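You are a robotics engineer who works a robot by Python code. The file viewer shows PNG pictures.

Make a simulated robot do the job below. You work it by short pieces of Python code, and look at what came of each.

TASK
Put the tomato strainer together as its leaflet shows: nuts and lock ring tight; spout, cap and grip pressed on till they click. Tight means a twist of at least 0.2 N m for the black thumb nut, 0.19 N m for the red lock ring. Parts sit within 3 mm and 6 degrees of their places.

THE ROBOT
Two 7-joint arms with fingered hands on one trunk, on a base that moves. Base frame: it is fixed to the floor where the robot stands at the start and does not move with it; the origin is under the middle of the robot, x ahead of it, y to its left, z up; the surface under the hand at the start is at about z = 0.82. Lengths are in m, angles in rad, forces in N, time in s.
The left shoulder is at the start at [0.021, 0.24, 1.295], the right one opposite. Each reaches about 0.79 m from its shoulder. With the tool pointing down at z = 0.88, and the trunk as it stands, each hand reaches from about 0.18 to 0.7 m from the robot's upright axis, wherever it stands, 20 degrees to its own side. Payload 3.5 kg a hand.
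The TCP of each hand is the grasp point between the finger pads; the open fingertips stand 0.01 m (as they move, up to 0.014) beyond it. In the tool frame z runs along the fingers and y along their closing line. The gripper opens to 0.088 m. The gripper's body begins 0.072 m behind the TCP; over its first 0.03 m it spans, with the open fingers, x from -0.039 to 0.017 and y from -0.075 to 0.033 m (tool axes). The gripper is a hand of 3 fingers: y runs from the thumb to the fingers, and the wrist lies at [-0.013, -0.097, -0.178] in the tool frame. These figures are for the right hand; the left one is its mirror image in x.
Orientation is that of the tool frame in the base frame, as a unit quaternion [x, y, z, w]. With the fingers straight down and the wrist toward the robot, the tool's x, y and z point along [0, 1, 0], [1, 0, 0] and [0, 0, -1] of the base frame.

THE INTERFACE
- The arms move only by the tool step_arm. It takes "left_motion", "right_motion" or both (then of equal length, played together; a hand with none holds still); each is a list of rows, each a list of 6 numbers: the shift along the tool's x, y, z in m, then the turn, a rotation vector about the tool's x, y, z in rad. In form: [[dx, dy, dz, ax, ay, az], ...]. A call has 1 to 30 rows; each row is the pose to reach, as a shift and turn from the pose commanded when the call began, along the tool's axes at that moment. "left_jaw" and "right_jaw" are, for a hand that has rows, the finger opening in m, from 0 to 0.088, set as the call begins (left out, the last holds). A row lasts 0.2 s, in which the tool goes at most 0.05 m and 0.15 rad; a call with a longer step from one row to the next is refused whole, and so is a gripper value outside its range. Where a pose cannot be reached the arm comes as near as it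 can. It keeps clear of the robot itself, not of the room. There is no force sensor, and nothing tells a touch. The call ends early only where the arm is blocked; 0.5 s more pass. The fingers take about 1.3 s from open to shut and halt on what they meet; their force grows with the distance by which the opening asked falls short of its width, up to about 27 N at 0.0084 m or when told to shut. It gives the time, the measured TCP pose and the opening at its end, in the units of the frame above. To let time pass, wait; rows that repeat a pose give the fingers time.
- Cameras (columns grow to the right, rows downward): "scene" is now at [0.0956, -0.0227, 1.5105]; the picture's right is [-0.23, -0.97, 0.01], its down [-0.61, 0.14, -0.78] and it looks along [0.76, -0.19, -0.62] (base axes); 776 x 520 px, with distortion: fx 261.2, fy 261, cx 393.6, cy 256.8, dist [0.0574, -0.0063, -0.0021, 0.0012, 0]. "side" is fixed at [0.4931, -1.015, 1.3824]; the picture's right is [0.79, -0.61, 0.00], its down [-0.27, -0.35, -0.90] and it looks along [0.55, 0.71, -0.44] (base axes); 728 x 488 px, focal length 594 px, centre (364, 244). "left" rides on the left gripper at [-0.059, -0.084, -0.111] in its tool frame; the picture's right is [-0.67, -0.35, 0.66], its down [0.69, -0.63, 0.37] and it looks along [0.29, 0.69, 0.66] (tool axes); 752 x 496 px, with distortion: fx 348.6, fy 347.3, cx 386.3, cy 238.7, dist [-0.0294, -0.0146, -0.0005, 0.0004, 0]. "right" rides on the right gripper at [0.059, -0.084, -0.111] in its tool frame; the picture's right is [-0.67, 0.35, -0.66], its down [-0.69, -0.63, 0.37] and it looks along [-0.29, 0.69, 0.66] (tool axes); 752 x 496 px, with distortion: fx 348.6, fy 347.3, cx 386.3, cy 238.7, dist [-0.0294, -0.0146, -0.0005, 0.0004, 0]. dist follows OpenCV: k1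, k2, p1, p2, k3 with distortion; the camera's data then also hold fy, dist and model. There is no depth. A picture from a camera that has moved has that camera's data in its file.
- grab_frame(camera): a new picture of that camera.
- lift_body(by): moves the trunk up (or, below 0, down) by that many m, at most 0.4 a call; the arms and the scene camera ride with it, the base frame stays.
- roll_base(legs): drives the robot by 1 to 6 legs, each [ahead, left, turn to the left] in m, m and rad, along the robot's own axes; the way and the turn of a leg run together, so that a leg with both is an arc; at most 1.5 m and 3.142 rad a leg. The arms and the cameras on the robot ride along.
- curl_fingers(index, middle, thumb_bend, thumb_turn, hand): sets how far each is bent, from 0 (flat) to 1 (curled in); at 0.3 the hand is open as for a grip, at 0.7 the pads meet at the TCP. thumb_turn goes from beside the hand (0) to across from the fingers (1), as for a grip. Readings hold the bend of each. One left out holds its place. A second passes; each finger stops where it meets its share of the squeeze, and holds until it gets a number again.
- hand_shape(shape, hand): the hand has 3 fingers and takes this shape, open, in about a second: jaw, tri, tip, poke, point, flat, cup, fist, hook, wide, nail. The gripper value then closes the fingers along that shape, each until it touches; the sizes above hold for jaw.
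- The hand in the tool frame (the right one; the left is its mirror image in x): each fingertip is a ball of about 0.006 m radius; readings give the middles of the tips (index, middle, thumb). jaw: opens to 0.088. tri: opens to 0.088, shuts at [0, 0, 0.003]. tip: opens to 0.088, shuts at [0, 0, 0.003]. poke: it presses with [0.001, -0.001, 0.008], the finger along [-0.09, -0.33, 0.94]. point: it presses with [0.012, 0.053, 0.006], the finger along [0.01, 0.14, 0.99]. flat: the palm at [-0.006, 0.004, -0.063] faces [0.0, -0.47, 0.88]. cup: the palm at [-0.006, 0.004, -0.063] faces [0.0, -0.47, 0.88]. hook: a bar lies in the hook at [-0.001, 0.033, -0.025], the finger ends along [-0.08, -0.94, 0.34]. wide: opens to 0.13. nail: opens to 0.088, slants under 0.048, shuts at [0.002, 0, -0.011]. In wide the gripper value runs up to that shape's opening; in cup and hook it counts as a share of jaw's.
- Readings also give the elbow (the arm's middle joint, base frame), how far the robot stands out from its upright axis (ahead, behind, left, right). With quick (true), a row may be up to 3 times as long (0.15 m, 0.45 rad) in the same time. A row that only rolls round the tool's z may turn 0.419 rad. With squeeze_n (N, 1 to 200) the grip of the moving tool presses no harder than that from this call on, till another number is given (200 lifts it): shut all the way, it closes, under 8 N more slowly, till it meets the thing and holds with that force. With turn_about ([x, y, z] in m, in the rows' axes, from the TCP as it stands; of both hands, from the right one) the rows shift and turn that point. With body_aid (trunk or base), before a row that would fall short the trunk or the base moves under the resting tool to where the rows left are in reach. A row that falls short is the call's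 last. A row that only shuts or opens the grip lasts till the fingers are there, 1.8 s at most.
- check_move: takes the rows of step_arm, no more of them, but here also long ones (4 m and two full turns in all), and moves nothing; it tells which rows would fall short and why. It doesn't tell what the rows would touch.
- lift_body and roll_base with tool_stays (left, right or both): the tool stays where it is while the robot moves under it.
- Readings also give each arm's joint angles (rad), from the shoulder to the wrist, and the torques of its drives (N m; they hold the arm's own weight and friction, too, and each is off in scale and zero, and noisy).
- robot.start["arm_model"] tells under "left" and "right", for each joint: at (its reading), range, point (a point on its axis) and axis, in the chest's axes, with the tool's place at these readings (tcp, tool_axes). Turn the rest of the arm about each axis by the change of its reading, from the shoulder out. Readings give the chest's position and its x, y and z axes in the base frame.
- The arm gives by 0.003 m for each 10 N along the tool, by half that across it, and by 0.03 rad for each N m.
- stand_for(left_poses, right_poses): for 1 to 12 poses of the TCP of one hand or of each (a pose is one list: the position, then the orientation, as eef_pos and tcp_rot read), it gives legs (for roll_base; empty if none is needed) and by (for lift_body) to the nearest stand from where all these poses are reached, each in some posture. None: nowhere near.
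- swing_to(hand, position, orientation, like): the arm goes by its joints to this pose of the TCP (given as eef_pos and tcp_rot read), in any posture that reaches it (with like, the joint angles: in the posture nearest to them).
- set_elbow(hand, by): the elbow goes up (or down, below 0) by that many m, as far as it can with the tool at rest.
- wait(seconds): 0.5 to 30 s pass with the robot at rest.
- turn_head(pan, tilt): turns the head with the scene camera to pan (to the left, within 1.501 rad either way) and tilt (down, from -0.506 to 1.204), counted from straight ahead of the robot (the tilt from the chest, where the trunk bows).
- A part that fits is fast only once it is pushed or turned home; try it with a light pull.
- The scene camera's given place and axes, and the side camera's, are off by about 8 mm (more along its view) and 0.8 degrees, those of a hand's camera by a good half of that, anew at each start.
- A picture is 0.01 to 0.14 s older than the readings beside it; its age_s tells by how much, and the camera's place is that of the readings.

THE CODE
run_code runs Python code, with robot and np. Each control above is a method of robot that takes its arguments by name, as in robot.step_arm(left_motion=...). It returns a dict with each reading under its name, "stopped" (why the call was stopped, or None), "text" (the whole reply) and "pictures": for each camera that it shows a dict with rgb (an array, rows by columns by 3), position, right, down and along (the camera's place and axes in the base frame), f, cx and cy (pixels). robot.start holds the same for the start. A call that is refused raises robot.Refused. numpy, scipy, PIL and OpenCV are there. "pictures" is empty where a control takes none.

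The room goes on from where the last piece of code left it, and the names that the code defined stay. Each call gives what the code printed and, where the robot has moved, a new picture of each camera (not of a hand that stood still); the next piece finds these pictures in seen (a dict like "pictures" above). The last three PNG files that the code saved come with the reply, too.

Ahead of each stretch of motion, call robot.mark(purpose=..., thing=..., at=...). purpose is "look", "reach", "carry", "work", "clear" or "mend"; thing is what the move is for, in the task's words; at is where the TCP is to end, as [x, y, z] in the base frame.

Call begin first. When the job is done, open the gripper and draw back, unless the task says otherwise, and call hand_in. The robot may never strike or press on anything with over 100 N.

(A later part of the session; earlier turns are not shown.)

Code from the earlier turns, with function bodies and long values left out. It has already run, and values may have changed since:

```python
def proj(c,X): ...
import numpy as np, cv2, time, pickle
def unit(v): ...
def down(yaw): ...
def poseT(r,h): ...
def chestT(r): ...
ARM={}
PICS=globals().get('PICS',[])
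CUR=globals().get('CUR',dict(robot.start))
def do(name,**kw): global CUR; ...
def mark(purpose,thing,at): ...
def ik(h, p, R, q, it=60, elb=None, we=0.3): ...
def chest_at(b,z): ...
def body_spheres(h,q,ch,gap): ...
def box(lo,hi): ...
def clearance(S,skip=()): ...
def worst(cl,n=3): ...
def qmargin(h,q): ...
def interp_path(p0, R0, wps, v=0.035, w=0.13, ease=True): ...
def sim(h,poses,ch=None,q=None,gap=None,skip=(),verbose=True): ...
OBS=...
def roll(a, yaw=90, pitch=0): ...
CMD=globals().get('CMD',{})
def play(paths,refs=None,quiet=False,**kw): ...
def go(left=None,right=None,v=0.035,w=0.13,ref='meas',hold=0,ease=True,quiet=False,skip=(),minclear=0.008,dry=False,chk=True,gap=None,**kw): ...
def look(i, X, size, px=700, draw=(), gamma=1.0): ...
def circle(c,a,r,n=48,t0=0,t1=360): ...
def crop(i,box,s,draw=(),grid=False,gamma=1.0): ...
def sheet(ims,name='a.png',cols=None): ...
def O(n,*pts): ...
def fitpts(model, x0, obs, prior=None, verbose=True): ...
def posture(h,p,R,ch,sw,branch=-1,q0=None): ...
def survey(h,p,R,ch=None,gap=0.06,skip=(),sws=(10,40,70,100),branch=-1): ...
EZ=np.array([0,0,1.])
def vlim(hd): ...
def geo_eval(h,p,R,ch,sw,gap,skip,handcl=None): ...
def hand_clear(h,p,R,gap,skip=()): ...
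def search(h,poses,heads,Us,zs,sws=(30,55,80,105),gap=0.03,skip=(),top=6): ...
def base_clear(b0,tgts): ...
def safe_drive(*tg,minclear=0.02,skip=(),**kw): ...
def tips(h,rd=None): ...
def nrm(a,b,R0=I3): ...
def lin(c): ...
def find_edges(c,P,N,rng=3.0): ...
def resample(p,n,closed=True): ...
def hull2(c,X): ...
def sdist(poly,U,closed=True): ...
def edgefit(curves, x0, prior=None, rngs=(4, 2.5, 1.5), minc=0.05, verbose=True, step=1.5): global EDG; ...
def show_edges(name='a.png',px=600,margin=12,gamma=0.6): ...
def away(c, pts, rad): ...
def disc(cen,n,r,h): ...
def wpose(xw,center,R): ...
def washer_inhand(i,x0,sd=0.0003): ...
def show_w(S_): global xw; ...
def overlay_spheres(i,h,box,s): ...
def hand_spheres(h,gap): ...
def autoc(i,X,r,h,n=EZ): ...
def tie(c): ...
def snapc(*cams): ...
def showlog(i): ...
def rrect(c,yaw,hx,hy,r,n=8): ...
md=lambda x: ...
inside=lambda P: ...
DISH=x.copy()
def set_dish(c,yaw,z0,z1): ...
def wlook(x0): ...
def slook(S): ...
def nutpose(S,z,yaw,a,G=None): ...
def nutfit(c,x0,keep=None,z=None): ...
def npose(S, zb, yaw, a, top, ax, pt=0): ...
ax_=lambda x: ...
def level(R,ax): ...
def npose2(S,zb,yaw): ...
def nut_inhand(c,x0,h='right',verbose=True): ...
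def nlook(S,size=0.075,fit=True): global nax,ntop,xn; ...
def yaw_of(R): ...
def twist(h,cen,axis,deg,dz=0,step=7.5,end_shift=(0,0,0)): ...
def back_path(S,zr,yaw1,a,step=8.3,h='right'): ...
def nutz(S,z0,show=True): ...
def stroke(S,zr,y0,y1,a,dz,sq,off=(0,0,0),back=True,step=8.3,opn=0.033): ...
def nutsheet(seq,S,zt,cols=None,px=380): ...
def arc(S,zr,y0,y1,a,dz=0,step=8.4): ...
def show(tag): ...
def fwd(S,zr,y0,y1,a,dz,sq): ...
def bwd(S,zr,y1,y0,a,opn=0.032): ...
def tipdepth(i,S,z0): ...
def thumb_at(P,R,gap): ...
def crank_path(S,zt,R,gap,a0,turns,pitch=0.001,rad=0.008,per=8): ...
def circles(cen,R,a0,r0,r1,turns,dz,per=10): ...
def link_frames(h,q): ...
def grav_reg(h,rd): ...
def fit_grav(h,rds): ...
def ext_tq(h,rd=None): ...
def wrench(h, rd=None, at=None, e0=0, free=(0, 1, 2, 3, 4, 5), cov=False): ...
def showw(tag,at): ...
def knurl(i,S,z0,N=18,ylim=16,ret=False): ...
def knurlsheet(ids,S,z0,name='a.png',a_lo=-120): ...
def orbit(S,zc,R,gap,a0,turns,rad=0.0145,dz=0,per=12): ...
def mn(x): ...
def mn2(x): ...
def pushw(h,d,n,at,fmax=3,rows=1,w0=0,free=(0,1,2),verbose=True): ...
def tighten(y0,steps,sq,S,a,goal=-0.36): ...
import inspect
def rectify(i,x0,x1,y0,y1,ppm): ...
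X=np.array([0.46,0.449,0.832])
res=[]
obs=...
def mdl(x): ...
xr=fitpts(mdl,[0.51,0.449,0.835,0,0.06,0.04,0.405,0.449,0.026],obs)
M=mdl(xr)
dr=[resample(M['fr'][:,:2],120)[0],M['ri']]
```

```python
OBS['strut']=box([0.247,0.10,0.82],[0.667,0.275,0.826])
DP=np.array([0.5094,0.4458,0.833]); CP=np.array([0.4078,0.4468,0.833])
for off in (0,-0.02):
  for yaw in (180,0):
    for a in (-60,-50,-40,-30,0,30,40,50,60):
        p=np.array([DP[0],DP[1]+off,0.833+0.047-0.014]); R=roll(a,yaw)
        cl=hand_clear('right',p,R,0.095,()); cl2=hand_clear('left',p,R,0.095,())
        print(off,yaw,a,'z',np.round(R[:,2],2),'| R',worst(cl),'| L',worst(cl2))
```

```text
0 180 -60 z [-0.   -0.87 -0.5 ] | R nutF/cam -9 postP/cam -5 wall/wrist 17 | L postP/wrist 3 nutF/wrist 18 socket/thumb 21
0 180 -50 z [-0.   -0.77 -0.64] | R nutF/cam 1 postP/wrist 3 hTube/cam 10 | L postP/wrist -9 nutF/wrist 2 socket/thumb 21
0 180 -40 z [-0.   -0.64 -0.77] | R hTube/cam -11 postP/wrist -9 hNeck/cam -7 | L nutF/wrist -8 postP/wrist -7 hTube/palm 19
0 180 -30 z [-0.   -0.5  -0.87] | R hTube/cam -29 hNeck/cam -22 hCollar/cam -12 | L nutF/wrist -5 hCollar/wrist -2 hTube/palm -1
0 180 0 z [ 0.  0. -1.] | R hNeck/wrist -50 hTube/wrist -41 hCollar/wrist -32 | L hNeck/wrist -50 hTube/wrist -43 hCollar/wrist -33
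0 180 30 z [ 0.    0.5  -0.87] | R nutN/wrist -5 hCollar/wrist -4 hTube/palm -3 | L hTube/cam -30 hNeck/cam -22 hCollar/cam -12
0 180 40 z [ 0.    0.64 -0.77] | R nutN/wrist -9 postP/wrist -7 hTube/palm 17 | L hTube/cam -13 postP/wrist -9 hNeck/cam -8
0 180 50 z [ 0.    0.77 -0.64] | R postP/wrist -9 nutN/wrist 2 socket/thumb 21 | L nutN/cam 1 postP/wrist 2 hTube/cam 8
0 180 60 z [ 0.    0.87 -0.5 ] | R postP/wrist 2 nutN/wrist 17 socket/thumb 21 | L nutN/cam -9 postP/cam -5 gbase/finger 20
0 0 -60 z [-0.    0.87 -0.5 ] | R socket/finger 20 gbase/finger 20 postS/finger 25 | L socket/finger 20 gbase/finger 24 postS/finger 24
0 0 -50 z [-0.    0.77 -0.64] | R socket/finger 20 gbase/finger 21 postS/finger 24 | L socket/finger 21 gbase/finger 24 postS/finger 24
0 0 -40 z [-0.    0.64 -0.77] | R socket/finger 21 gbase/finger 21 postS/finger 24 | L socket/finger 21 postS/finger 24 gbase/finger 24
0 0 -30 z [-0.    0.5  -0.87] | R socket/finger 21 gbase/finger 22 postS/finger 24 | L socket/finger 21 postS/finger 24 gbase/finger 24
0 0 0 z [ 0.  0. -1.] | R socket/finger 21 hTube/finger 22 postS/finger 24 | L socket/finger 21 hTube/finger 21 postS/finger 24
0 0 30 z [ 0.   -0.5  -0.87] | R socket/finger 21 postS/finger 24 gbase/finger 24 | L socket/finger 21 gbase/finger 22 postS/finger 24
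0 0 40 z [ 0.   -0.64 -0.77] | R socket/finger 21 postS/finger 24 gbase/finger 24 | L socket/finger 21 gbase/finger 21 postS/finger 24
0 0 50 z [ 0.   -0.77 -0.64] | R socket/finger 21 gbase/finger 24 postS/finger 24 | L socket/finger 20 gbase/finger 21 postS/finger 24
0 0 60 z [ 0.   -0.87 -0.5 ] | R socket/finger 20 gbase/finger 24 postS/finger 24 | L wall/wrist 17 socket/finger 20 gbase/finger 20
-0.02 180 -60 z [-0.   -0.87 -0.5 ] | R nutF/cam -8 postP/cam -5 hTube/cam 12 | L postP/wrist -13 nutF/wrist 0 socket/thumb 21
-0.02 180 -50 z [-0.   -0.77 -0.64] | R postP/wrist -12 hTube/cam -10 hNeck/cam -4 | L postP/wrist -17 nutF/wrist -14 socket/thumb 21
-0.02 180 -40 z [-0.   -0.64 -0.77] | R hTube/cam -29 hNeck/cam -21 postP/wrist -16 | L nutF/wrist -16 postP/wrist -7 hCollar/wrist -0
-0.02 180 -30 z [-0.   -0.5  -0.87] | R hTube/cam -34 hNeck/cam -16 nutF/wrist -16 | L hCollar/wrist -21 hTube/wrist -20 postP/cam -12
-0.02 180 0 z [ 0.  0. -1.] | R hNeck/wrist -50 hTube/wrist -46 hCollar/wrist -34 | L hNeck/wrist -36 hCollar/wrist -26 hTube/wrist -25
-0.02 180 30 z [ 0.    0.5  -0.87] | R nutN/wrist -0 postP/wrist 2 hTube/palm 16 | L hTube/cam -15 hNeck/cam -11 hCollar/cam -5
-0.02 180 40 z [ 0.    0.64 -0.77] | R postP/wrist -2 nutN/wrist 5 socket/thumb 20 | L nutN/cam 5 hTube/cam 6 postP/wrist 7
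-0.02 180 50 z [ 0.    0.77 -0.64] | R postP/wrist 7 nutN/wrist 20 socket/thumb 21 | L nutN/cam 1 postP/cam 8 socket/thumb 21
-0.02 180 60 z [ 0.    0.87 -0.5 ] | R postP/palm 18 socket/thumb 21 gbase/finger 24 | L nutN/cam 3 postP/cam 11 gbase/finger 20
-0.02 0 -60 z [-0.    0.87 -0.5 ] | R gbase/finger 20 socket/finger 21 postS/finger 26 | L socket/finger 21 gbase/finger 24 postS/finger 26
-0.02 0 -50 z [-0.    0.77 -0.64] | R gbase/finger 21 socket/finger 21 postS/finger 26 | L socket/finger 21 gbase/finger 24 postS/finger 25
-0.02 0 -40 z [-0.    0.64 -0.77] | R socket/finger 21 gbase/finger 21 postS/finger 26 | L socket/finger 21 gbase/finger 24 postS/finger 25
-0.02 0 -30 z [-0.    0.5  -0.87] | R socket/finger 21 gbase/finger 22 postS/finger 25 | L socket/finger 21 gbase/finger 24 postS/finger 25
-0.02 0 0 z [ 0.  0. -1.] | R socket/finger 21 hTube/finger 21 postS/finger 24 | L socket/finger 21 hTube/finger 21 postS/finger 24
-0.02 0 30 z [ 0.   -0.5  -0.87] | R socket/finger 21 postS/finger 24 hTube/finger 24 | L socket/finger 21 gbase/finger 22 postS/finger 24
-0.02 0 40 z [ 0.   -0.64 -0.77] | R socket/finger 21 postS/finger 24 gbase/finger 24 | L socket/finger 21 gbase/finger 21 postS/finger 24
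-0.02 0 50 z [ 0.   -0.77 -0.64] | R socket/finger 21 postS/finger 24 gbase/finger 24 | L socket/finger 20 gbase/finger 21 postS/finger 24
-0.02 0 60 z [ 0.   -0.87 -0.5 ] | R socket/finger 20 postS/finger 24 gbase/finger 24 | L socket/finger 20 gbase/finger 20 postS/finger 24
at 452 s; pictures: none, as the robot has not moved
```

```python
pD=np.array([DP[0],DP[1],0.866]); 
for h in ('right','left'):
  for yaw,a,off in ((0,0,0),(0,-25,0),(0,25,0),(180,60,-0.02),(180,-60,0.02)):
    print(h,yaw,a)
    p=pD+[0,off,0]
    _=search(h,[(p,roll(a,yaw)),(p+[-0.02,0,0.06],roll(a,yaw))],(0,30,60,90,120,150,180),np.arange(-0.05,1.05,0.08),(1.19,1.25,1.31,1.37),gap=0.09)
print('cup')
pC=np.array([CP[0],CP[1],0.833+0.0655-0.018])
for yaw in (90,120,150,180):
    print(yaw,worst(hand_clear('right',pC,down(yaw),0.075)))
    _=search('right',[(pC,down(yaw)),(pC+[0,0,0.06],down(yaw))],(90,150,180),np.arange(0.2,1.05,0.08),(1.19,1.25,1.31,1.37),gap=0.07)
```

```text
right 0 0
   ((1.24), 180, (0.43), 1.37, [(105, 0.083, (0.456), 83), (105, 0.117, (0.416), 90)])
   ((1.02), 150, (0.43), 1.31, [(105, 0.069, (0.501), 87), (105, 0.103, (0.477), 94)])
   (0.31, 120, (0.35), 1.25, [(105, 0.025, (0.535), 90), (105, 0.063, (0.52), 97)])
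   (-0.14, 90, (0.19), 1.25, [(105, -0.002, (0.564), 82), (105, 0.041, (0.545), 89)])
right 0 -25
   (0.94, 180, (0.59), 1.37, [(105, 0.062, (0.459), 88), (105, 0.063, (0.424), 95)])
   (0.6, 150, (0.51), 1.25, [(105, 0.042, (0.441), 94), (105, 0.056, (0.423), 99)])
   (-0.09, 120, (0.43), 1.25, [(105, 0.0, (0.508), 88), (105, 0.032, (0.493), 94)])
   (-0.45, 90, (0.27), 1.31, [(105, -0.021, (0.554), 70), (105, 0.018, (0.529), 79)])
right 0 25
   ((0.92), 180, (0.35), 1.37, [(105, 0.089, (0.524), 88), (105, 0.126, (0.484), 96)])
   ((0.47), 150, (0.27), 1.25, [(105, 0.035, (0.526), 97), (105, 0.072, (0.502), 104)])
right 180 60
   (0.17, 180, (0.91), 1.19, [(55, 0.037, (0.378), 62), (55, 0.01, (0.362), 69)])
   (0.06, 150, (0.83), 1.19, [(55, 0.027, (0.448), 48), (55, 0.003, (0.436), 55)])
   (-0.17, 120, (0.67), 1.19, [(55, 0.011, (0.457), 36), (55, -0.01, (0.443), 44)])
   (-0.36, 90, (0.67), 1.19, [(55, 0.001, (0.519), 28), (55, -0.022, (0.509), 35)])
right 180 -60
   (-0.3, 180, (0.67), 1.19, [(105, -0.012, (0.564), 99), (105, 0.01, (0.542), 95)])
left 0 0
   (1.4, 0, (0.03), 1.19, [(80, 0.087, (0.502), 43), (80, 0.113, (0.475), 49)])
   ((1.04), 30, (0.43), 1.31, [(105, 0.069, (0.515), 35), (105, 0.103, (0.483), 38)])
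   (0.29, 60, (0.51), 1.25, [(105, 0.024, (0.551), 49), (105, 0.063, (0.528), 51)])
   (-0.28, 90, (0.67), 1.19, [(105, -0.011, (0.557), 64), (105, 0.025, (0.546), 68)])
left 0 -25
   (1.36, 0, (0.03), 1.19, [(80, 0.088, (0.458), 45), (80, 0.084, (0.426), 52)])
   (0.68, 30, (0.19), 1.19, [(80, 0.044, (0.485), 39), (80, 0.056, (0.456), 46)])
   (0.02, 60, (0.35), 1.19, [(105, 0.007, (0.509), 24), (105, 0.041, (0.484), 29)])
   (-0.29, 90, (0.59), 1.31, [(105, -0.011, (0.563), 29), (105, 0.031, (0.534), 28)])
left 0 25
   ((1.26), 0, (0.43), 1.31, [(105, 0.083, (0.507), 61), (105, 0.109, (0.477), 64)])
   ((0.42), 30, (0.51), 1.25, [(105, 0.033, (0.549), 73), (105, 0.065, (0.527), 75)])
left 180 60
   (-0.33, 0, (0.51), 1.37, [(105, -0.004, (0.463), 101), (105, -0.014, (0.404), 107)])
   (-0.48, 30, (0.51), 1.31, [(105, -0.023, (0.481), 100), (105, -0.021, (0.429), 107)])
   (-0.59, 60, (0.83), 1.37, [(80, -0.032, (0.541), 60), (55, -0.036, (0.496), 57)])
   (-0.61, 90, (0.91), 1.31, [(55, -0.037, (0.524), 51), (55, -0.036, (0.487), 55)])
left 180 -60
cup
90 gbase/finger 41 leaflet/wrist 50 table/finger 51
   (0.84, 180, (0.68), 1.25, [(105, 0.056, (0.378), 74), (105, 0.067, (0.351), 78)])
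   (0.64, 150, (0.6), 1.25, [(105, 0.045, (0.46), 65), (105, 0.058, (0.438), 70)])
   (-0.13, 90, (0.2), 1.37, [(105, -0.002, (0.562), 23), (105, 0.04, (0.531), 32)])
120 gbase/finger 41 table/finger 51 leaflet/wrist 69
   (1.0, 180, (0.6), 1.37, [(105, 0.066, (0.422), 43), (105, 0.08, (0.379), 48)])
   (0.86, 150, (0.6), 1.25, [(105, 0.058, (0.448), 44), (105, 0.074, (0.426), 49)])
   (-0.02, 90, (0.36), 1.31, [(105, 0.005, (0.552), 23), (105, 0.048, (0.527), 30)])
150 hTube/wrist 31 gbase/finger 41 hCollar/wrist 46
   (0.54, 150, (0.28), 1.37, [(105, 0.038, (0.51), 28), (105, 0.074, (0.476), 30)])
   (0.49, 180, (0.28), 1.37, [(105, 0.035, (0.484), 37), (105, 0.07, (0.448), 38)])
   (0.06, 90, (0.36), 1.25, [(105, 0.01, (0.545), 34), (105, 0.05, (0.527), 37)])
180 hTube/wrist 22 hCollar/wrist 37 gbase/finger 41
   (0.53, 180, (0.2), 1.31, [(105, 0.038, (0.534), 73), (105, 0.079, (0.509), 74)])
   (0.45, 150, (0.2), 1.31, [(105, 0.033, (0.54), 63), (105, 0.076, (0.514), 64)])
   (-0.1, 90, (0.28), 1.19, [(105, -0.0, (0.555), 62), (105, 0.036, (0.544), 65)])
at 452 s; pictures: none, as the robot has not moved
```

```python
def views(X,n=12,cams=('left','right'),m=20):
    X=np.array(X); res=[]
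    for c in PICS:
        d=(X-c['position']); z=d@c['along']
        if z<=0.03 or c['cam'] not in cams: continue
        if np.degrees(np.arccos(unit(d)@c['along']))>55: continue
        u=proj(c,X); H,W=c['rgb'].shape[:2]
        if m<u[0]<W-m and m<u[1]<H-m: res.append((round(c['f']/np.linalg.norm(d)),c['id'],c['cam'][0],round(float(np.degrees(np.arcsin(-unit(d)[2])))),round(float(np.degrees(np.arctan2(d[1],d[0]))))))
    res.sort(key=lambda a:-a[0]); out=[]
    for r in res:
        if all(abs(r[3]-o[3])+abs((r[4]-o[4]+180)%360-180)*np.cos(np.radians(r[3]))>8 for o in out): out.append(r)
    print(out[:n]); return [o[1] for o in out[:n]]
Xd=np.array([1.0328,0.5064,0.85]); Xc=np.array([1.15,0.2444,0.86])
vd=views(Xd); vc=views(Xc)
sheet([look(i,Xd,0.19,640,gamma=1.0) for i in vd[:6]],'a.png',3)
sheet([look(i,Xc,0.13,640,gamma=1.0) for i in vc[:6]],'b.png',3)
```

```text
[(2970, 125, 'r', 48, 146), (2067, 127, 'r', 61, 143), (1934, 120, 'r', 68, 139), (1519, 103, 'r', 37, -172), (1064, 110, 'r', 71, 156), (902, 102, 'r', 63, 177), (896, 21, 'r', 57, 88), (665, 91, 'r', 10, 136), (581, 87, 'r', 30, 136), (462, 15, 'r', 20, 50), (448, 52, 'l', 29, 14), (415, 3, 'r', 23, 29)]
[(1234, 91, 'r', 16, 159), (1160, 89, 'r', 24, 158), (870, 87, 'r', 47, 159), (509, 15, 'r', 22, 26), (404, 3, 'r', 22, 8)]
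at 452 s; pictures: a.png, b.png
```

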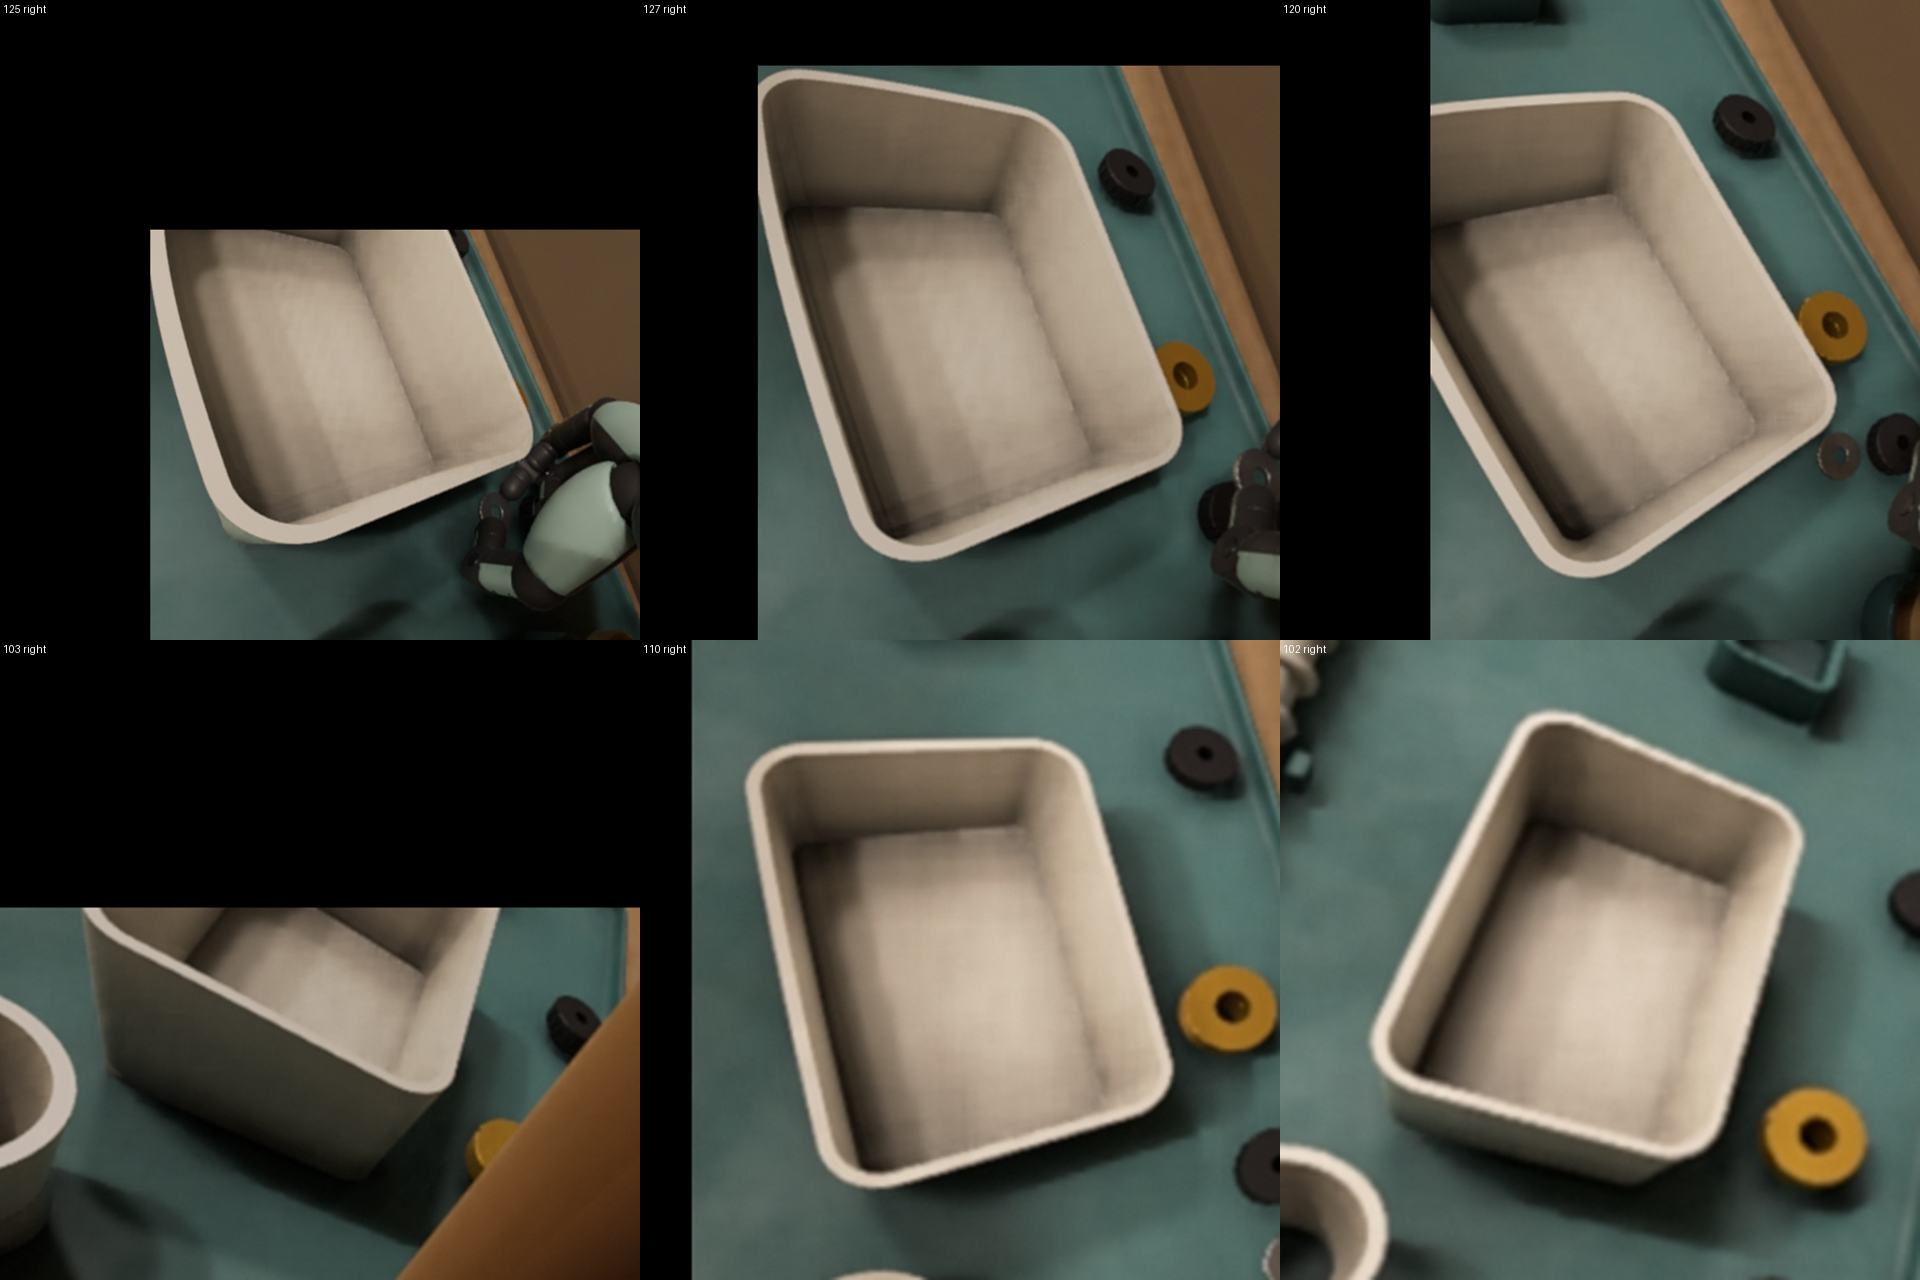

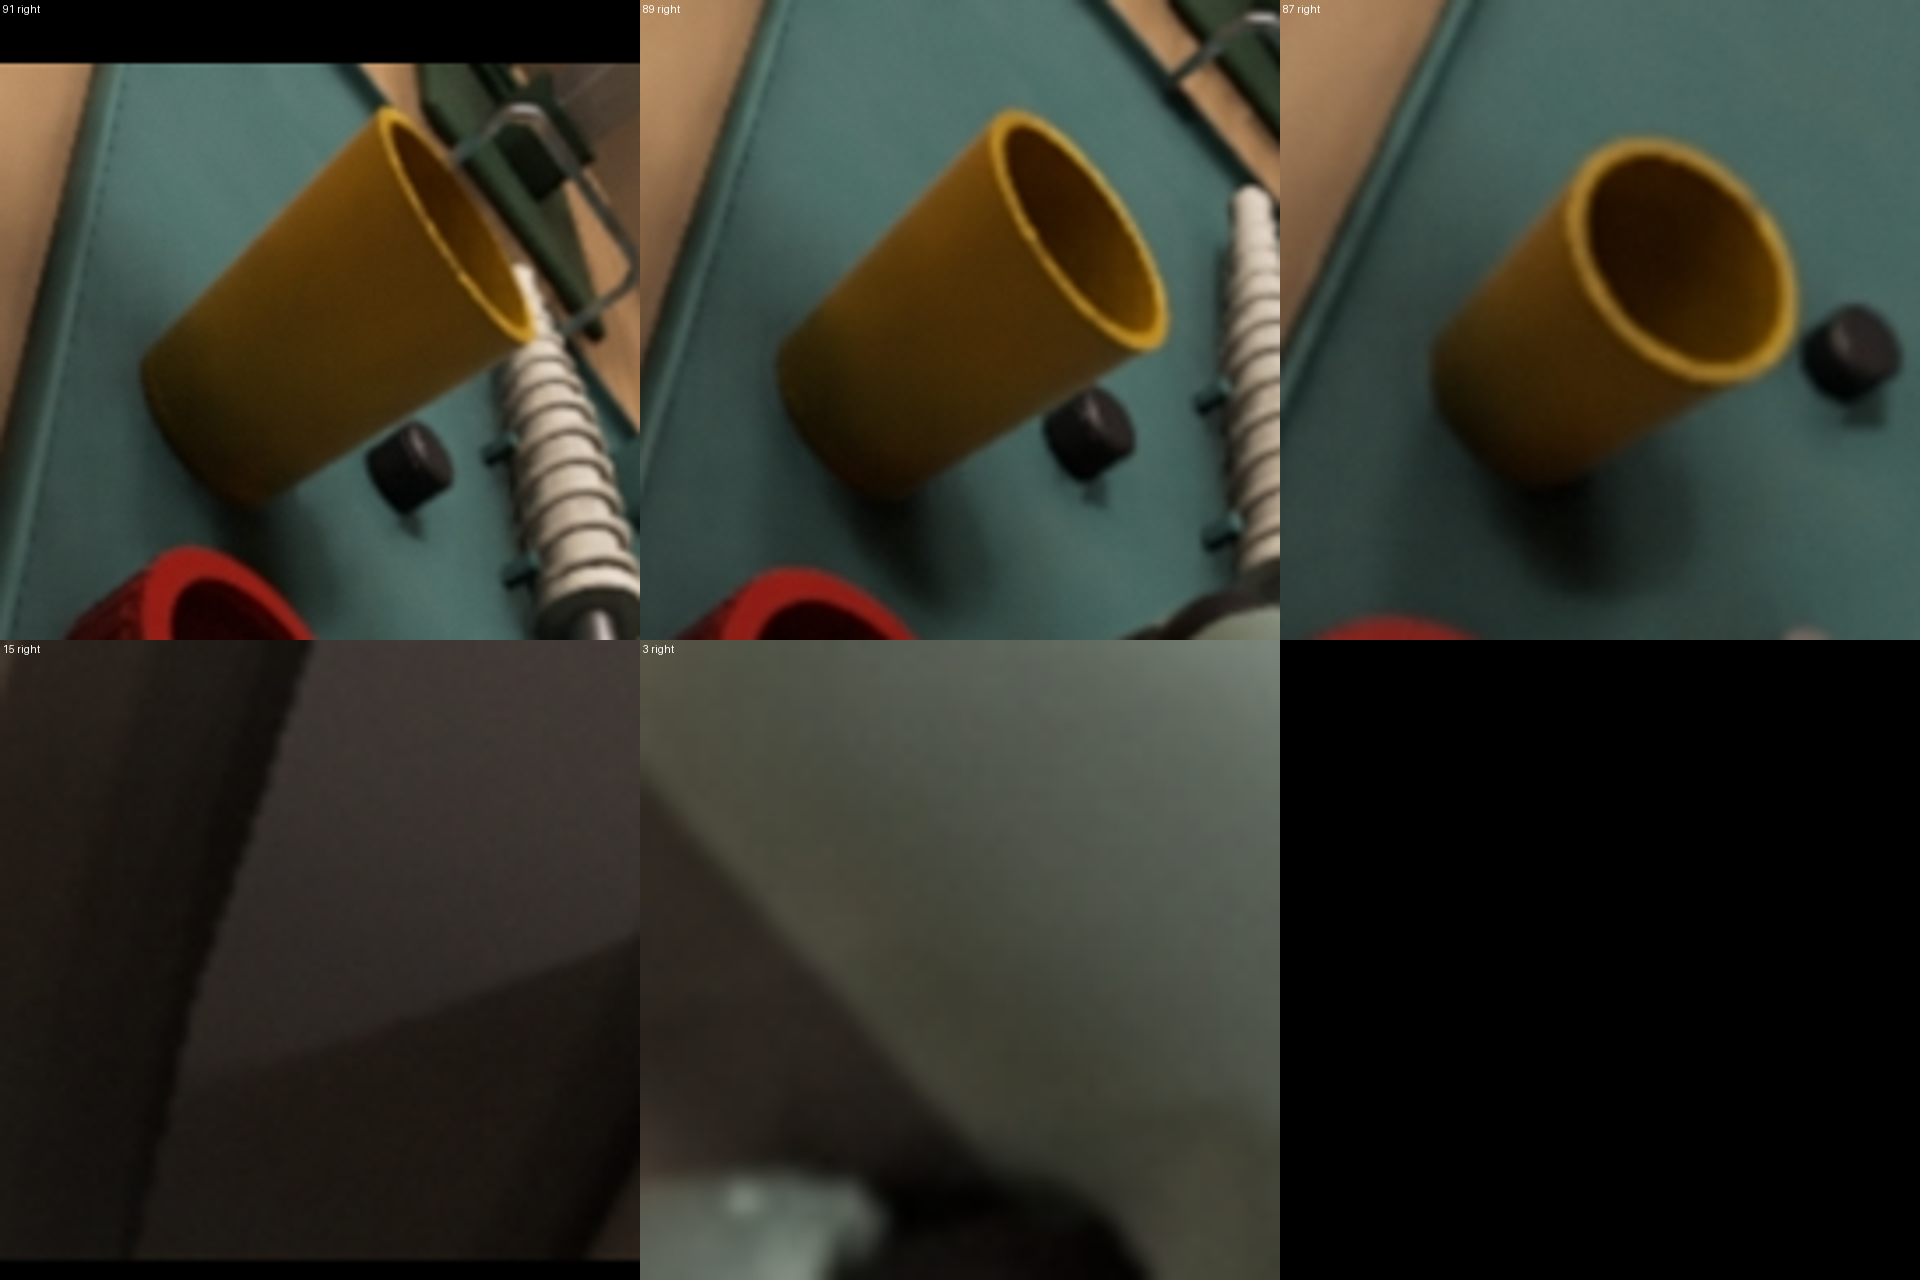

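```python
Dc=np.array([1.0328,0.5064,0.8732])
pG=np.array([Dc[0],Dc[1],Dc[2]-0.009+0.002]); RG=down(92.5)
pG=pG-RG@[-0.001,0,0]
p0,R0=poseT(CUR,'right')
wps=[(p0+[0,0,0.022],R0),(p0+[0.07,0,0.05],roll(0,160)),(np.array([0.90,0.506,1.0]),down(115)),(pG+[0,0,0.075],RG)]
path=interp_path(p0,R0,wps); q,_,_,_=sim('right',path,gap=0.036)
q,_,_,_=sim('right',interp_path(*wps[-1],[(pG,RG)]),q=q,gap=0.11,skip=('dish',))
for U,z in ((0.5,1.37),(0.45,1.37),(0.55,1.37),(0.5,1.33)):
    ch=chest_at([U,-0.122,180],z); print(U,z)
    for a in (0,-15):
        survey('right',pD,roll(a,0),ch,gap=0.09,sws=(85,105,125))
```

```text
right n 15 err 0.0000 margin j1 0.27 | q [-0.88  0.15  1.21  2.1   1.08 -1.48  0.95] elb [1.176 0.158 1.066] | nutF/thumb 8 postP/finger 20 hTube/thumb 24 hCollar/finger 29
right n 4 err 0.0000 margin j1 0.29 | q [-0.77  0.07  1.14  1.96  0.88 -1.28  0.79] elb [1.149 0.141 1.033] | bush/finger 14 tray/finger 30 auger/thumb 31 table/finger 37
0.5 1.37
 sw 85 -> 84 err 0.000 q [-0.61  0.74  0.2   1.5   1.38 -2.15 -2.77] m j7 0.24 hTube/finger 22 socket/finger 23 postS/finger 25
 sw 105 -> 105 err 0.000 q [-0.62  0.98 -0.06  1.5   1.52 -1.89 -2.73] m j7 0.28 hTube/finger 22 socket/finger 23 postS/finger 25
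 sw 125 -> 126 err 0.000 q [-0.55  1.21 -0.38  1.51  1.63 -1.59 -2.73] m j7 0.28 hTube/finger 22 socket/finger 23 postS/finger 25
 sw 85 -> 84 err 0.000 q [-0.64  0.68  0.13  1.62  1.13 -2.11 -2.55] m j7 0.45 hTube/finger 22 socket/finger 23 gbase/finger 24
 sw 105 -> 105 err 0.000 q [-0.64  0.94 -0.12  1.62  1.28 -1.91 -2.43] m j1 0.51 hTube/finger 22 socket/finger 23 gbase/finger 24
 sw 125 -> 126 err 0.000 q [-0.55  1.18 -0.44  1.63  1.39 -1.66 -2.35] m j1 0.60 hTube/finger 22 socket/finger 23 gbase/finger 24
0.45 1.37
 sw 85 -> 84 err 0.000 q [-0.71  0.63  0.32  1.54  1.26 -2.11 -2.91] m j7 0.10 hTube/finger 22 socket/finger 23 postS/finger 25
 sw 105 -> 105 err 0.000 q [-0.76  0.87  0.08  1.54  1.4  -1.87 -2.83] m j7 0.17 hTube/finger 22 socket/finger 23 postS/finger 25
 sw 125 -> 126 err 0.000 q [-0.74  1.12 -0.2   1.54  1.52 -1.6  -2.79] m j7 0.21 hTube/finger 22 socket/finger 23 postS/finger 25
 sw 85 -> 84 err 0.000 q [-0.74  0.55  0.27  1.66  0.97 -2.04 -2.72] m j7 0.28 leaflet/fore 21 hTube/finger 22 socket/finger 23
 sw 105 -> 105 err 0.000 q [-0.78  0.81  0.03  1.65  1.14 -1.88 -2.55] m j1 0.37 hTube/finger 22 socket/finger 23 gbase/finger 24
 sw 125 -> 126 err 0.000 q [-0.75  1.07 -0.25  1.66  1.25 -1.66 -2.44] m j1 0.40 hTube/finger 22 socket/finger 23 gbase/finger 24
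0.55 1.37
 sw 85 -> 84 err 0.000 q [-0.47  0.83  0.06  1.44  1.49 -2.16 -2.66] m j7 0.34 hTube/finger 22 socket/finger 23 postS/finger 25
 sw 105 -> 105 err 0.000 q [-0.45  1.06 -0.23  1.44  1.62 -1.88 -2.66] m j7 0.34 hTube/finger 22 socket/finger 23 postS/finger 25
 sw 125 -> 126 err 0.000 q [-0.32  1.27 -0.6   1.45  1.74 -1.59 -2.69] m j7 0.31 hTube/finger 22 socket/finger 23 postS/finger 25
 sw 85 -> 84 err 0.000 q [-0.5   0.8  -0.01  1.56  1.27 -2.15 -2.42] m j7 0.58 hTube/finger 22 socket/finger 23 gbase/finger 24
 sw 105 -> 105 err 0.000 q [-0.46  1.04 -0.29  1.56  1.41 -1.92 -2.34] m j7 0.66 hTube/finger 22 socket/finger 23 gbase/finger 24
 sw 125 -> 126 err 0.000 q [-0.3   1.26 -0.67  1.57  1.51 -1.64 -2.31] m j7 0.70 hTube/finger 22 socket/finger 23 gbase/finger 24
0.5 1.33
 sw 85 -> 84 err 0.000 q [-0.68  0.77  0.28  1.66  1.52 -2.27 -2.67] m j7 0.34 hTube/finger 22 socket/finger 23 postS/finger 25
 sw 105 -> 105 err 0.000 q [-0.73  1.03  0.05  1.65  1.61 -1.96 -2.66] m j7 0.34 hTube/finger 22 socket/finger 23 postS/finger 25
 sw 125 -> 126 err 0.000 q [-0.7   1.29 -0.23  1.66  1.68 -1.63 -2.69] m j7 0.32 hTube/finger 22 socket/finger 23 postS/finger 25
 sw 85 -> 84 err 0.000 q [-0.71  0.72  0.21  1.78  1.26 -2.24 -2.46] m j1 0.44 hTube/finger 22 socket/finger 23 gbase/finger 24
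 sw 105 -> 105 err 0.000 q [-0.74  0.99 -0.02  1.77  1.37 -1.99 -2.37] m j1 0.41 hTube/finger 22 socket/finger 23 gbase/finger 24
 sw 125 -> 126 err 0.000 q [-0.68  1.26 -0.29  1.78  1.45 -1.7  -2.31] m j1 0.47 hTube/finger 22 socket/finger 23 gbase/finger 24
at 452 s; pictures: none, as the robot has not moved
```

```python
print(np.round(CUR['right_joint angles'],2), ARM['right']['lim'].T)
ch=chest_at([0.55,-0.122,180],1.37)
for yaw in (180,150,120,90,60,30,0):
    qq,e=posture('right',pD,down(yaw),ch,100); print(yaw,np.round(qq,2),round(e,4))
print('pick options')
for U,V in ((0.953,-0.122),(1.15,-0.122),(1.3,-0.122),(1.4,-0.122)):
    ch=chest_at([U,V,180],1.25)
    for yaw in (92.5,272.5):
        for sw in (40,70,100):
            qq,e=posture('right',pG,down(yaw),ch,sw); print(U,yaw,sw,np.round(qq,2),round(e,4),worst(clearance(body_spheres('right',qq,ch,0.11),('dish',)),2))
```

```text
[-0.19  0.94  0.68  1.53  1.62 -1.5   0.24] [[-1.1519 -0.4014 -2.5656  0.0349 -2.8623 -2.8623 -3.002 ]
 [ 2.9671  2.5656  2.5656  2.5133  2.8623  2.8623  3.002 ]]
180 [-0.88  0.65  0.36  1.43  2.01 -0.73 -1.13] 0.0
150 [-0.93  0.56  0.33  1.62  1.16 -0.41 -0.12] 0.0
120 [-0.93  0.56  0.23  1.75  0.27 -0.68  1.3 ] 0.0
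90 [-0.85  0.68  0.09  1.8   0.32 -1.22  2.12] 0.0
60 [-0.71  0.84 -0.05  1.76  0.73 -1.66  2.78] 0.0
30 [-0.56  0.99 -0.18  1.63  1.22 -1.85 -2.98] 0.0
0 [-0.47  1.   -0.15  1.44  1.59 -1.96 -2.66] 0.0
pick options
0.953 92.5 40 [-0.55 -0.01  1.35  1.95  0.86 -1.4   0.6 ] 0.0 bush/finger 14 tray/finger 30
0.953 92.5 70 [-0.92  0.17  0.94  1.94  0.82 -1.14  0.96] 0.0 bush/finger 14 tray/finger 30
0.953 92.5 100 [-1.13  0.37  0.71  1.93  0.73 -0.95  1.26] 0.0 bush/finger 14 tray/finger 30
0.953 272.5 40 [-0.63  0.76  0.96  1.07  2.48 -2.84 -1.53] 0.0 bush/thumb 20 wall/wrist 20
0.953 272.5 70 [-0.67  0.79  0.9   1.07  2.43 -2.69 -1.65] 0.0 bush/thumb 20 wall/wrist 20
0.953 272.5 100 [-0.87  1.    0.53  1.06  2.5  -2.13 -2.04] 0.0 bush/thumb 20 wall/wrist 20
1.15 92.5 40 [-0.45  0.3   0.81  1.99  0.61 -1.65  1.34] 0.0 bush/finger 14 tray/finger 30
1.15 92.5 70 [-0.71  0.65  0.54  1.97  0.73 -1.53  1.75] 0.0 bush/finger 14 tray/finger 30
1.15 92.5 100 [-0.91  1.05  0.32  1.96  0.77 -1.34  2.14] 0.0 bush/finger 14 tray/finger 30
1.15 272.5 40 [-0.22  0.88  0.74  1.04  2.48 -2.84 -1.18] 0.0 bush/thumb 20 wall/wrist 20
1.15 272.5 70 [-0.33  1.02  0.49  1.03  2.44 -2.4  -1.5 ] 0.0 bush/thumb 20 wall/wrist 20
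1.15 272.5 100 [-0.43  1.27  0.09  1.02  2.64 -1.97 -1.82] 0.0 bush/thumb 20 wall/wrist 20
1.3 92.5 40 [-0.16  0.59  0.48  1.73  0.62 -1.83  1.71] 0.0 screen/upper -8 bush/finger 14
1.3 92.5 70 [-0.3   0.96  0.18  1.72  0.87 -1.72  2.07] 0.0 bush/finger 14 tray/finger 30
1.3 92.5 100 [-0.3   1.36 -0.18  1.72  1.02 -1.47  2.35] 0.0 bush/finger 14 tray/finger 30
1.3 272.5 40 [ 0.37  1.01  0.38  0.48  2.07 -2.49 -1.53] 0.0 bush/thumb 20 wall/wrist 20
1.3 272.5 70 [ 0.35  1.12 -0.11  0.48  2.41 -2.27 -1.65] 0.0 bush/thumb 20 wall/wrist 20
1.3 272.5 100 [ 0.41  1.23 -0.64  0.48  2.78 -2.08 -1.8 ] 0.0 bush/thumb 20 wall/wrist 20
1.4 92.5 40 [ 0.13  0.71  0.27  1.43  0.61 -1.81  1.81] 0.0 screen/upper 12 bush/finger 14
1.4 92.5 70 [ 0.1   1.04 -0.12  1.43  0.92 -1.7   2.11] 0.0 bush/finger 14 tray/finger 30
1.4 92.5 100 [ 0.29  1.35 -0.67  1.44  1.14 -1.46  2.32] 0.0 bush/finger 14 tray/finger 30
1.4 272.5 40 [ 0.76  1.03  0.41  0.05  1.47 -2.19 -1.86] 0.0565 spout/finger 28 bush/thumb 30
1.4 272.5 70 [ 0.62  1.03 -0.01  0.35  2.19 -2.38 -1.53] 0.0515 auger/finger 25 bush/thumb 44
1.4 272.5 100 [ 0.77  1.06 -0.9   0.18  2.84 -2.2  -1.72] 0.0506 auger/finger 14 bush/thumb 43
at 452 s; pictures: none, as the robot has not moved
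```

```python
out=[]
for hd in (180,165,150,135):
    for U in (0.27,0.35,0.43,0.51):
        for z in (1.25,1.31,1.37):
            ch=chest_at([U,vlim(hd),hd],z)
            for a in (0,12,25):
              for yw in (0,):
                for sw in (80,95,110):
                    r=geo_eval('right',pD,roll(a,yw),ch,sw,0.09,())
                    if r is None or r[0]<0.03: continue
                    qq,e=posture('right',pD,roll(a,yw),ch,sw)
                    q7=qq[6]%(2*np.pi)
                    if e<1e-3 and q7<2.95: out.append((round(min(qmargin('right',qq)),2),hd,U,z,a,sw,np.round(r,3).tolist(),np.round(qq,2).tolist()))
out.sort(key=lambda a:-a[0])
for o in out[:15]: print(o)
print(len(out))
print('flip')
ch=chestT(CUR)
for sw in (40,60,80):
    qq,e=posture('right',pG+[0,0,0.1],RG,ch,sw); qf=qq.copy(); qf[4]-=np.pi; qf[5]*=-1; qf[6]-=np.pi
    qf,e=ik('right',ch[1].T@(pG+[0,0,0.1]-ch[0]),ch[1].T@RG,qf); print(np.round(qf,2),e)
```

```text
(np.float64(0.49), 165, 0.27, 1.37, 25, 80, [0.038, 0.561, 89.62], [-0.39, 0.82, 0.37, 0.81, 1.26, -2.04, 2.51])
(np.float64(0.46), 165, 0.27, 1.37, 25, 95, [0.059, 0.561, 86.55], [-0.42, 0.92, 0.12, 0.81, 1.46, -1.94, 2.54])
(np.float64(0.46), 165, 0.27, 1.37, 25, 110, [0.082, 0.561, 82.699], [-0.42, 1.03, -0.14, 0.81, 1.66, -1.81, 2.54])
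(np.float64(0.43), 180, 0.27, 1.37, 25, 80, [0.033, 0.54, 89.082], [-0.72, 0.5, 0.78, 1.04, 1.14, -2.07, 2.47])
(np.float64(0.38), 150, 0.27, 1.31, 25, 110, [0.056, 0.558, 89.872], [0.08, 1.23, -0.61, 0.84, 1.88, -1.95, 2.62])
(np.float64(0.35), 180, 0.27, 1.37, 25, 95, [0.06, 0.54, 85.569], [-0.8, 0.61, 0.56, 1.03, 1.33, -1.95, 2.53])
(np.float64(0.35), 150, 0.27, 1.31, 25, 95, [0.032, 0.558, 94.285], [0.01, 1.14, -0.31, 0.84, 1.72, -2.1, 2.65])
(np.float64(0.34), 150, 0.27, 1.37, 12, 80, [0.033, 0.558, 84.58], [-0.06, 0.92, -0.07, 0.83, 1.21, -1.9, 2.66])
(np.float64(0.31), 165, 0.27, 1.31, 25, 110, [0.07, 0.525, 88.648], [-0.65, 1.11, 0.07, 1.11, 1.79, -1.95, 2.69])
(np.float64(0.3), 150, 0.27, 1.37, 12, 95, [0.05, 0.558, 81.32], [-0.03, 1.02, -0.33, 0.84, 1.41, -1.79, 2.7])
(np.float64(0.29), 180, 0.27, 1.37, 25, 110, [0.089, 0.54, 80.984], [-0.86, 0.73, 0.33, 1.03, 1.5, -1.81, 2.56])
(np.float64(0.29), 165, 0.27, 1.31, 25, 95, [0.036, 0.525, 94.585], [-0.62, 0.97, 0.29, 1.12, 1.65, -2.14, 2.72])
(np.float64(0.29), 150, 0.27, 1.37, 12, 110, [0.067, 0.558, 77.277], [0.03, 1.12, -0.62, 0.84, 1.58, -1.67, 2.71])
(np.float64(0.26), 165, 0.35, 1.37, 25, 110, [0.091, 0.554, 86.828], [-0.26, 1.08, -0.33, 0.88, 1.8, -1.89, 2.74])
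(np.float64(0.25), 180, 0.27, 1.37, 12, 95, [0.049, 0.506, 79.923], [-0.9, 0.5, 0.58, 1.28, 1.15, -1.83, 2.68])
68
flip
[-1.08  0.25  1.12  2.13 -2.8   1.39 -2.84] 6.288153301177072e-09
[-1.13  0.28  1.08  2.13 -2.77  1.34 -2.77] 1.0020042319594877e-06
[-1.13  0.28  1.08  2.13 -2.77  1.34 -2.77] 1.5533456833810128e-07
at 452 s; pictures: none, as the robot has not moved
```

```python
RG=roll(15,92.5); pG=np.array([Dc[0],Dc[1],Dc[2]-0.0095])-RG@[-0.001,0,0.002]
p0,R0=CMD['right']
mark('clear','thumb nut',p0+[0,0,0.025])
play({'right':[(p0,R0)]*2+[(p0+[0,0,0.008],R0),(p0+[0,0,0.024],R0)]},quiet=True,right_jaw=0.036,squeeze_n=12)
mark('reach','white dish',pG)
go(right=[(p0+[0.07,0,0.05],roll(0,158)),(np.array([0.90,0.506,1.0]),roll(8,115)),(pG+[0,0,0.07],RG)],ref='cmd',right_jaw=0.07,gap=0.05)
r=do('hand_shape',shape='wide',hand='right')
c,=snapc('right'); print(CUR['right_fingertips'],CUR['right_finger_gap'])
dr=[rrect(Dc,1.5,0.064,0.0428,0.015,10)]
sheet([crop(c,(0,0,752,496),2,draw=dr)],'a.png')
```

```text
right n 14 err 0.0000 margin j1 0.24 | q [-0.91  0.25  1.05  2.15  0.88 -1.65  1.12] elb [1.178 0.184 1.078] | nutF/finger 21 hTube/thumb 25 hCollar/finger 36 postP/finger 37
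right t 457.9 [1.0309 0.5037 0.934 ] dp [-0.4 -2.6 -1.4] dr [2. 2. 1.] gap 0.069 elb [1.177 0.179 1.073] q [-0.91  0.24  1.06  2.16  0.88 -1.66  1.12] chz 1.240
pics [('right', 203)]
[[0.0055, 0.0695, -0.0113], [-0.0099, 0.0715, -0.0099], [0.0005, -0.0704, -0.0109]] 0.1282
at 459 s; pictures: scene, right, side, a.png
```

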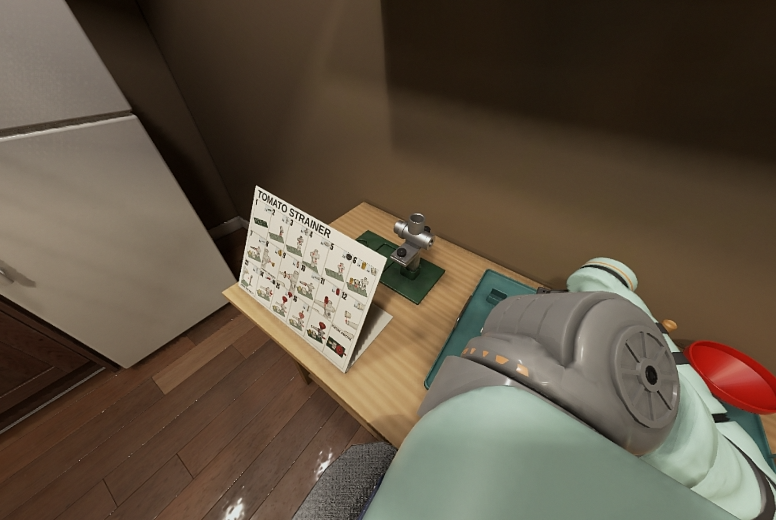

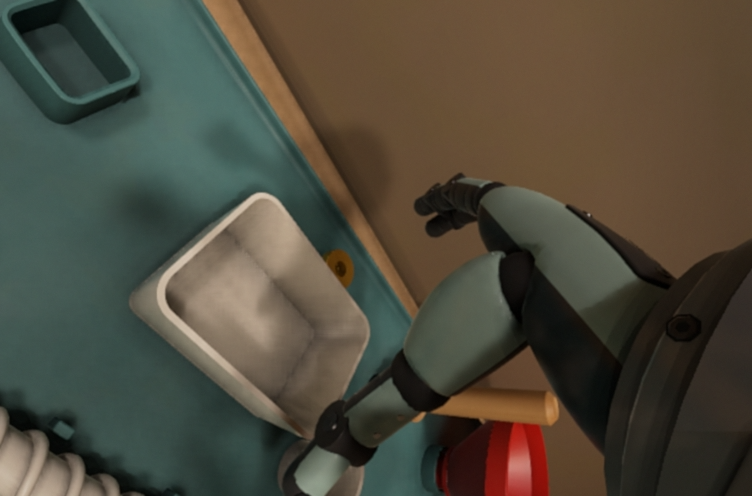

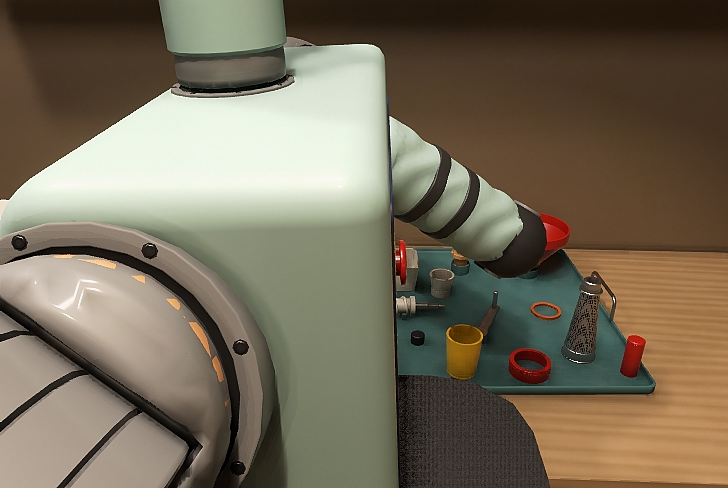

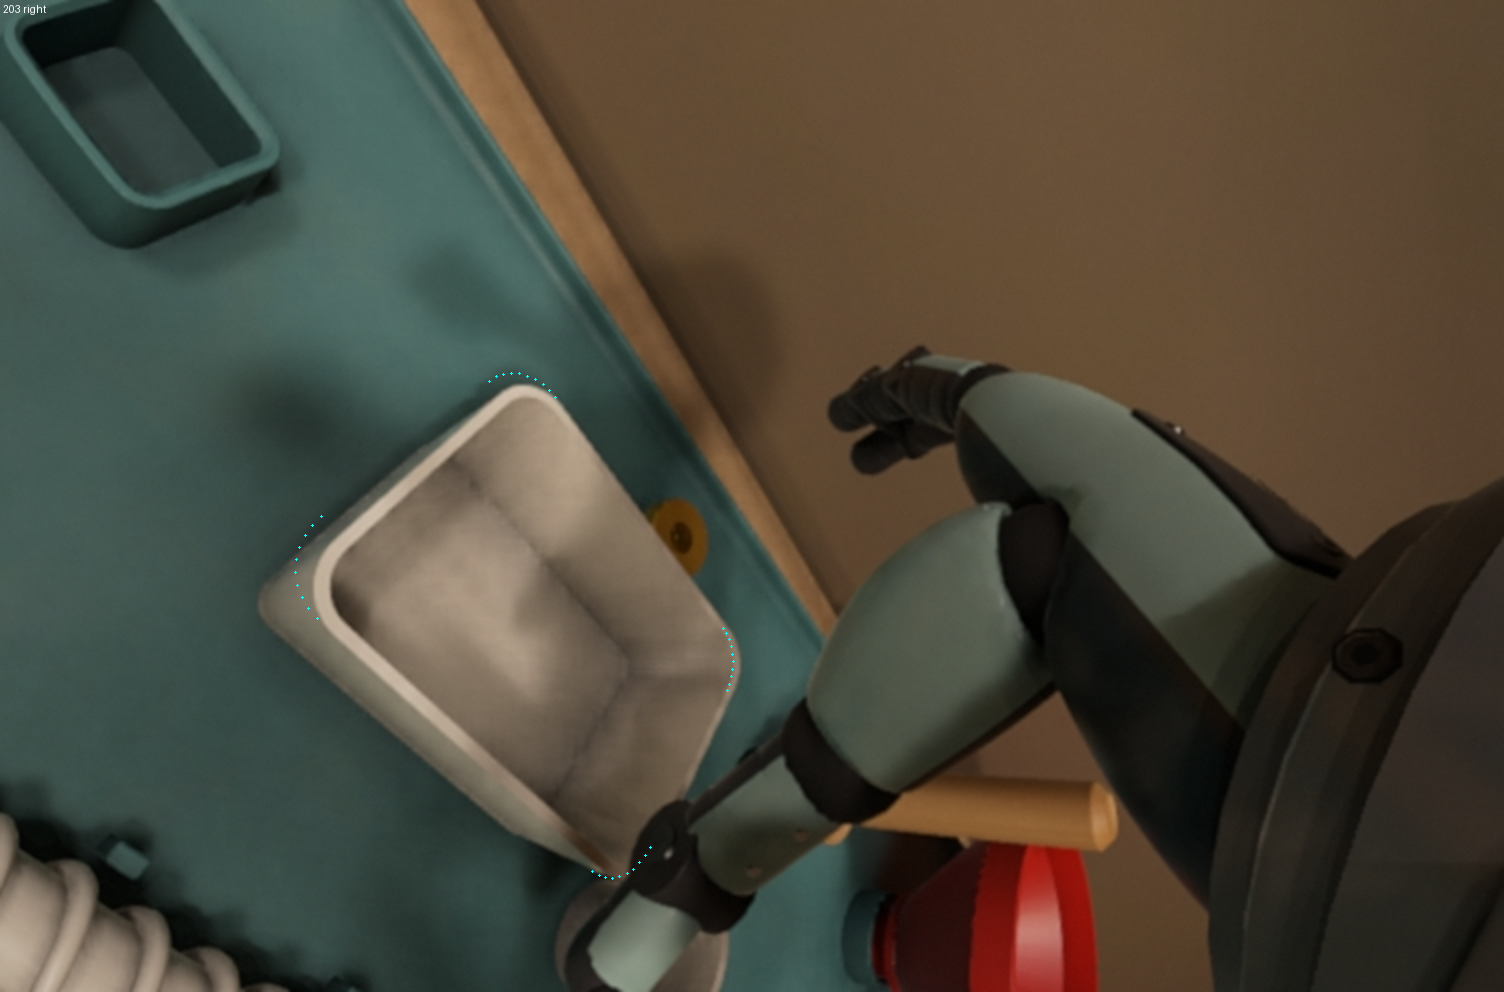

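```python
def dish_sil(x,c):
    top=rrect([x[0],x[1],x[2]],x[3]*100,x[4],x[5],x[6],8); k=x[7]
    bot=rrect([x[0],x[1],0.8262],x[3]*100,x[4]*k,x[5]*k,x[6]*k,8)
    return hull2(c,np.r_[top,bot])
def dish_in(x,c): return proj(c,rrect([x[0],x[1],x[2]],x[3]*100,x[4]-x[8],x[5]-x[8],x[6]-x[8],8))
k203=lambda P:~((P[:,0]>300)&(P[:,1]>395))
x0=[1.0355,0.5064,0.872,0.025,0.063,0.0425,0.0145,0.86,0.003]
xd=edgefit([(203,dish_sil,k203),(203,dish_in,k203),(110,dish_sil,None),(102,dish_sil,None),(110,dish_in,None),(102,dish_in,None)],x0,prior=[.01,.01,.01,.05,.005,.005,.005,.1,.001],rngs=(7,4,2.5,1.5))
show_edges(px=640)
xd1=edgefit([(203,dish_sil,k203),(203,dish_in,k203)],xd,prior=[.01,.01,.01,.05,.005,.005,.005,.1,.001],rngs=(4,2.5,1.5))
show_edges('b.png',px=800)
```

```text
edgefit [1.0359 0.5069 0.8769 0.0254 0.0602 0.0405 0.0116 0.9125 0.    ] sd [0.02 0.01 0.03 0.19 0.02 0.02 0.08 0.61 0.02] n [318, 378, 372, 256, 374, 266] med [0.4, 0.31, 0.44, 0.25, 0.33, 0.26]
edgefit [1.0364 0.507  0.8764 0.0241 0.0604 0.0406 0.0113 0.9192 0.    ] sd [0.14 0.14 0.24 0.25 0.1  0.08 0.12 1.8  0.04] n [327, 380] med [0.12, 0.11]
at 459 s; pictures: a.png, b.png
```

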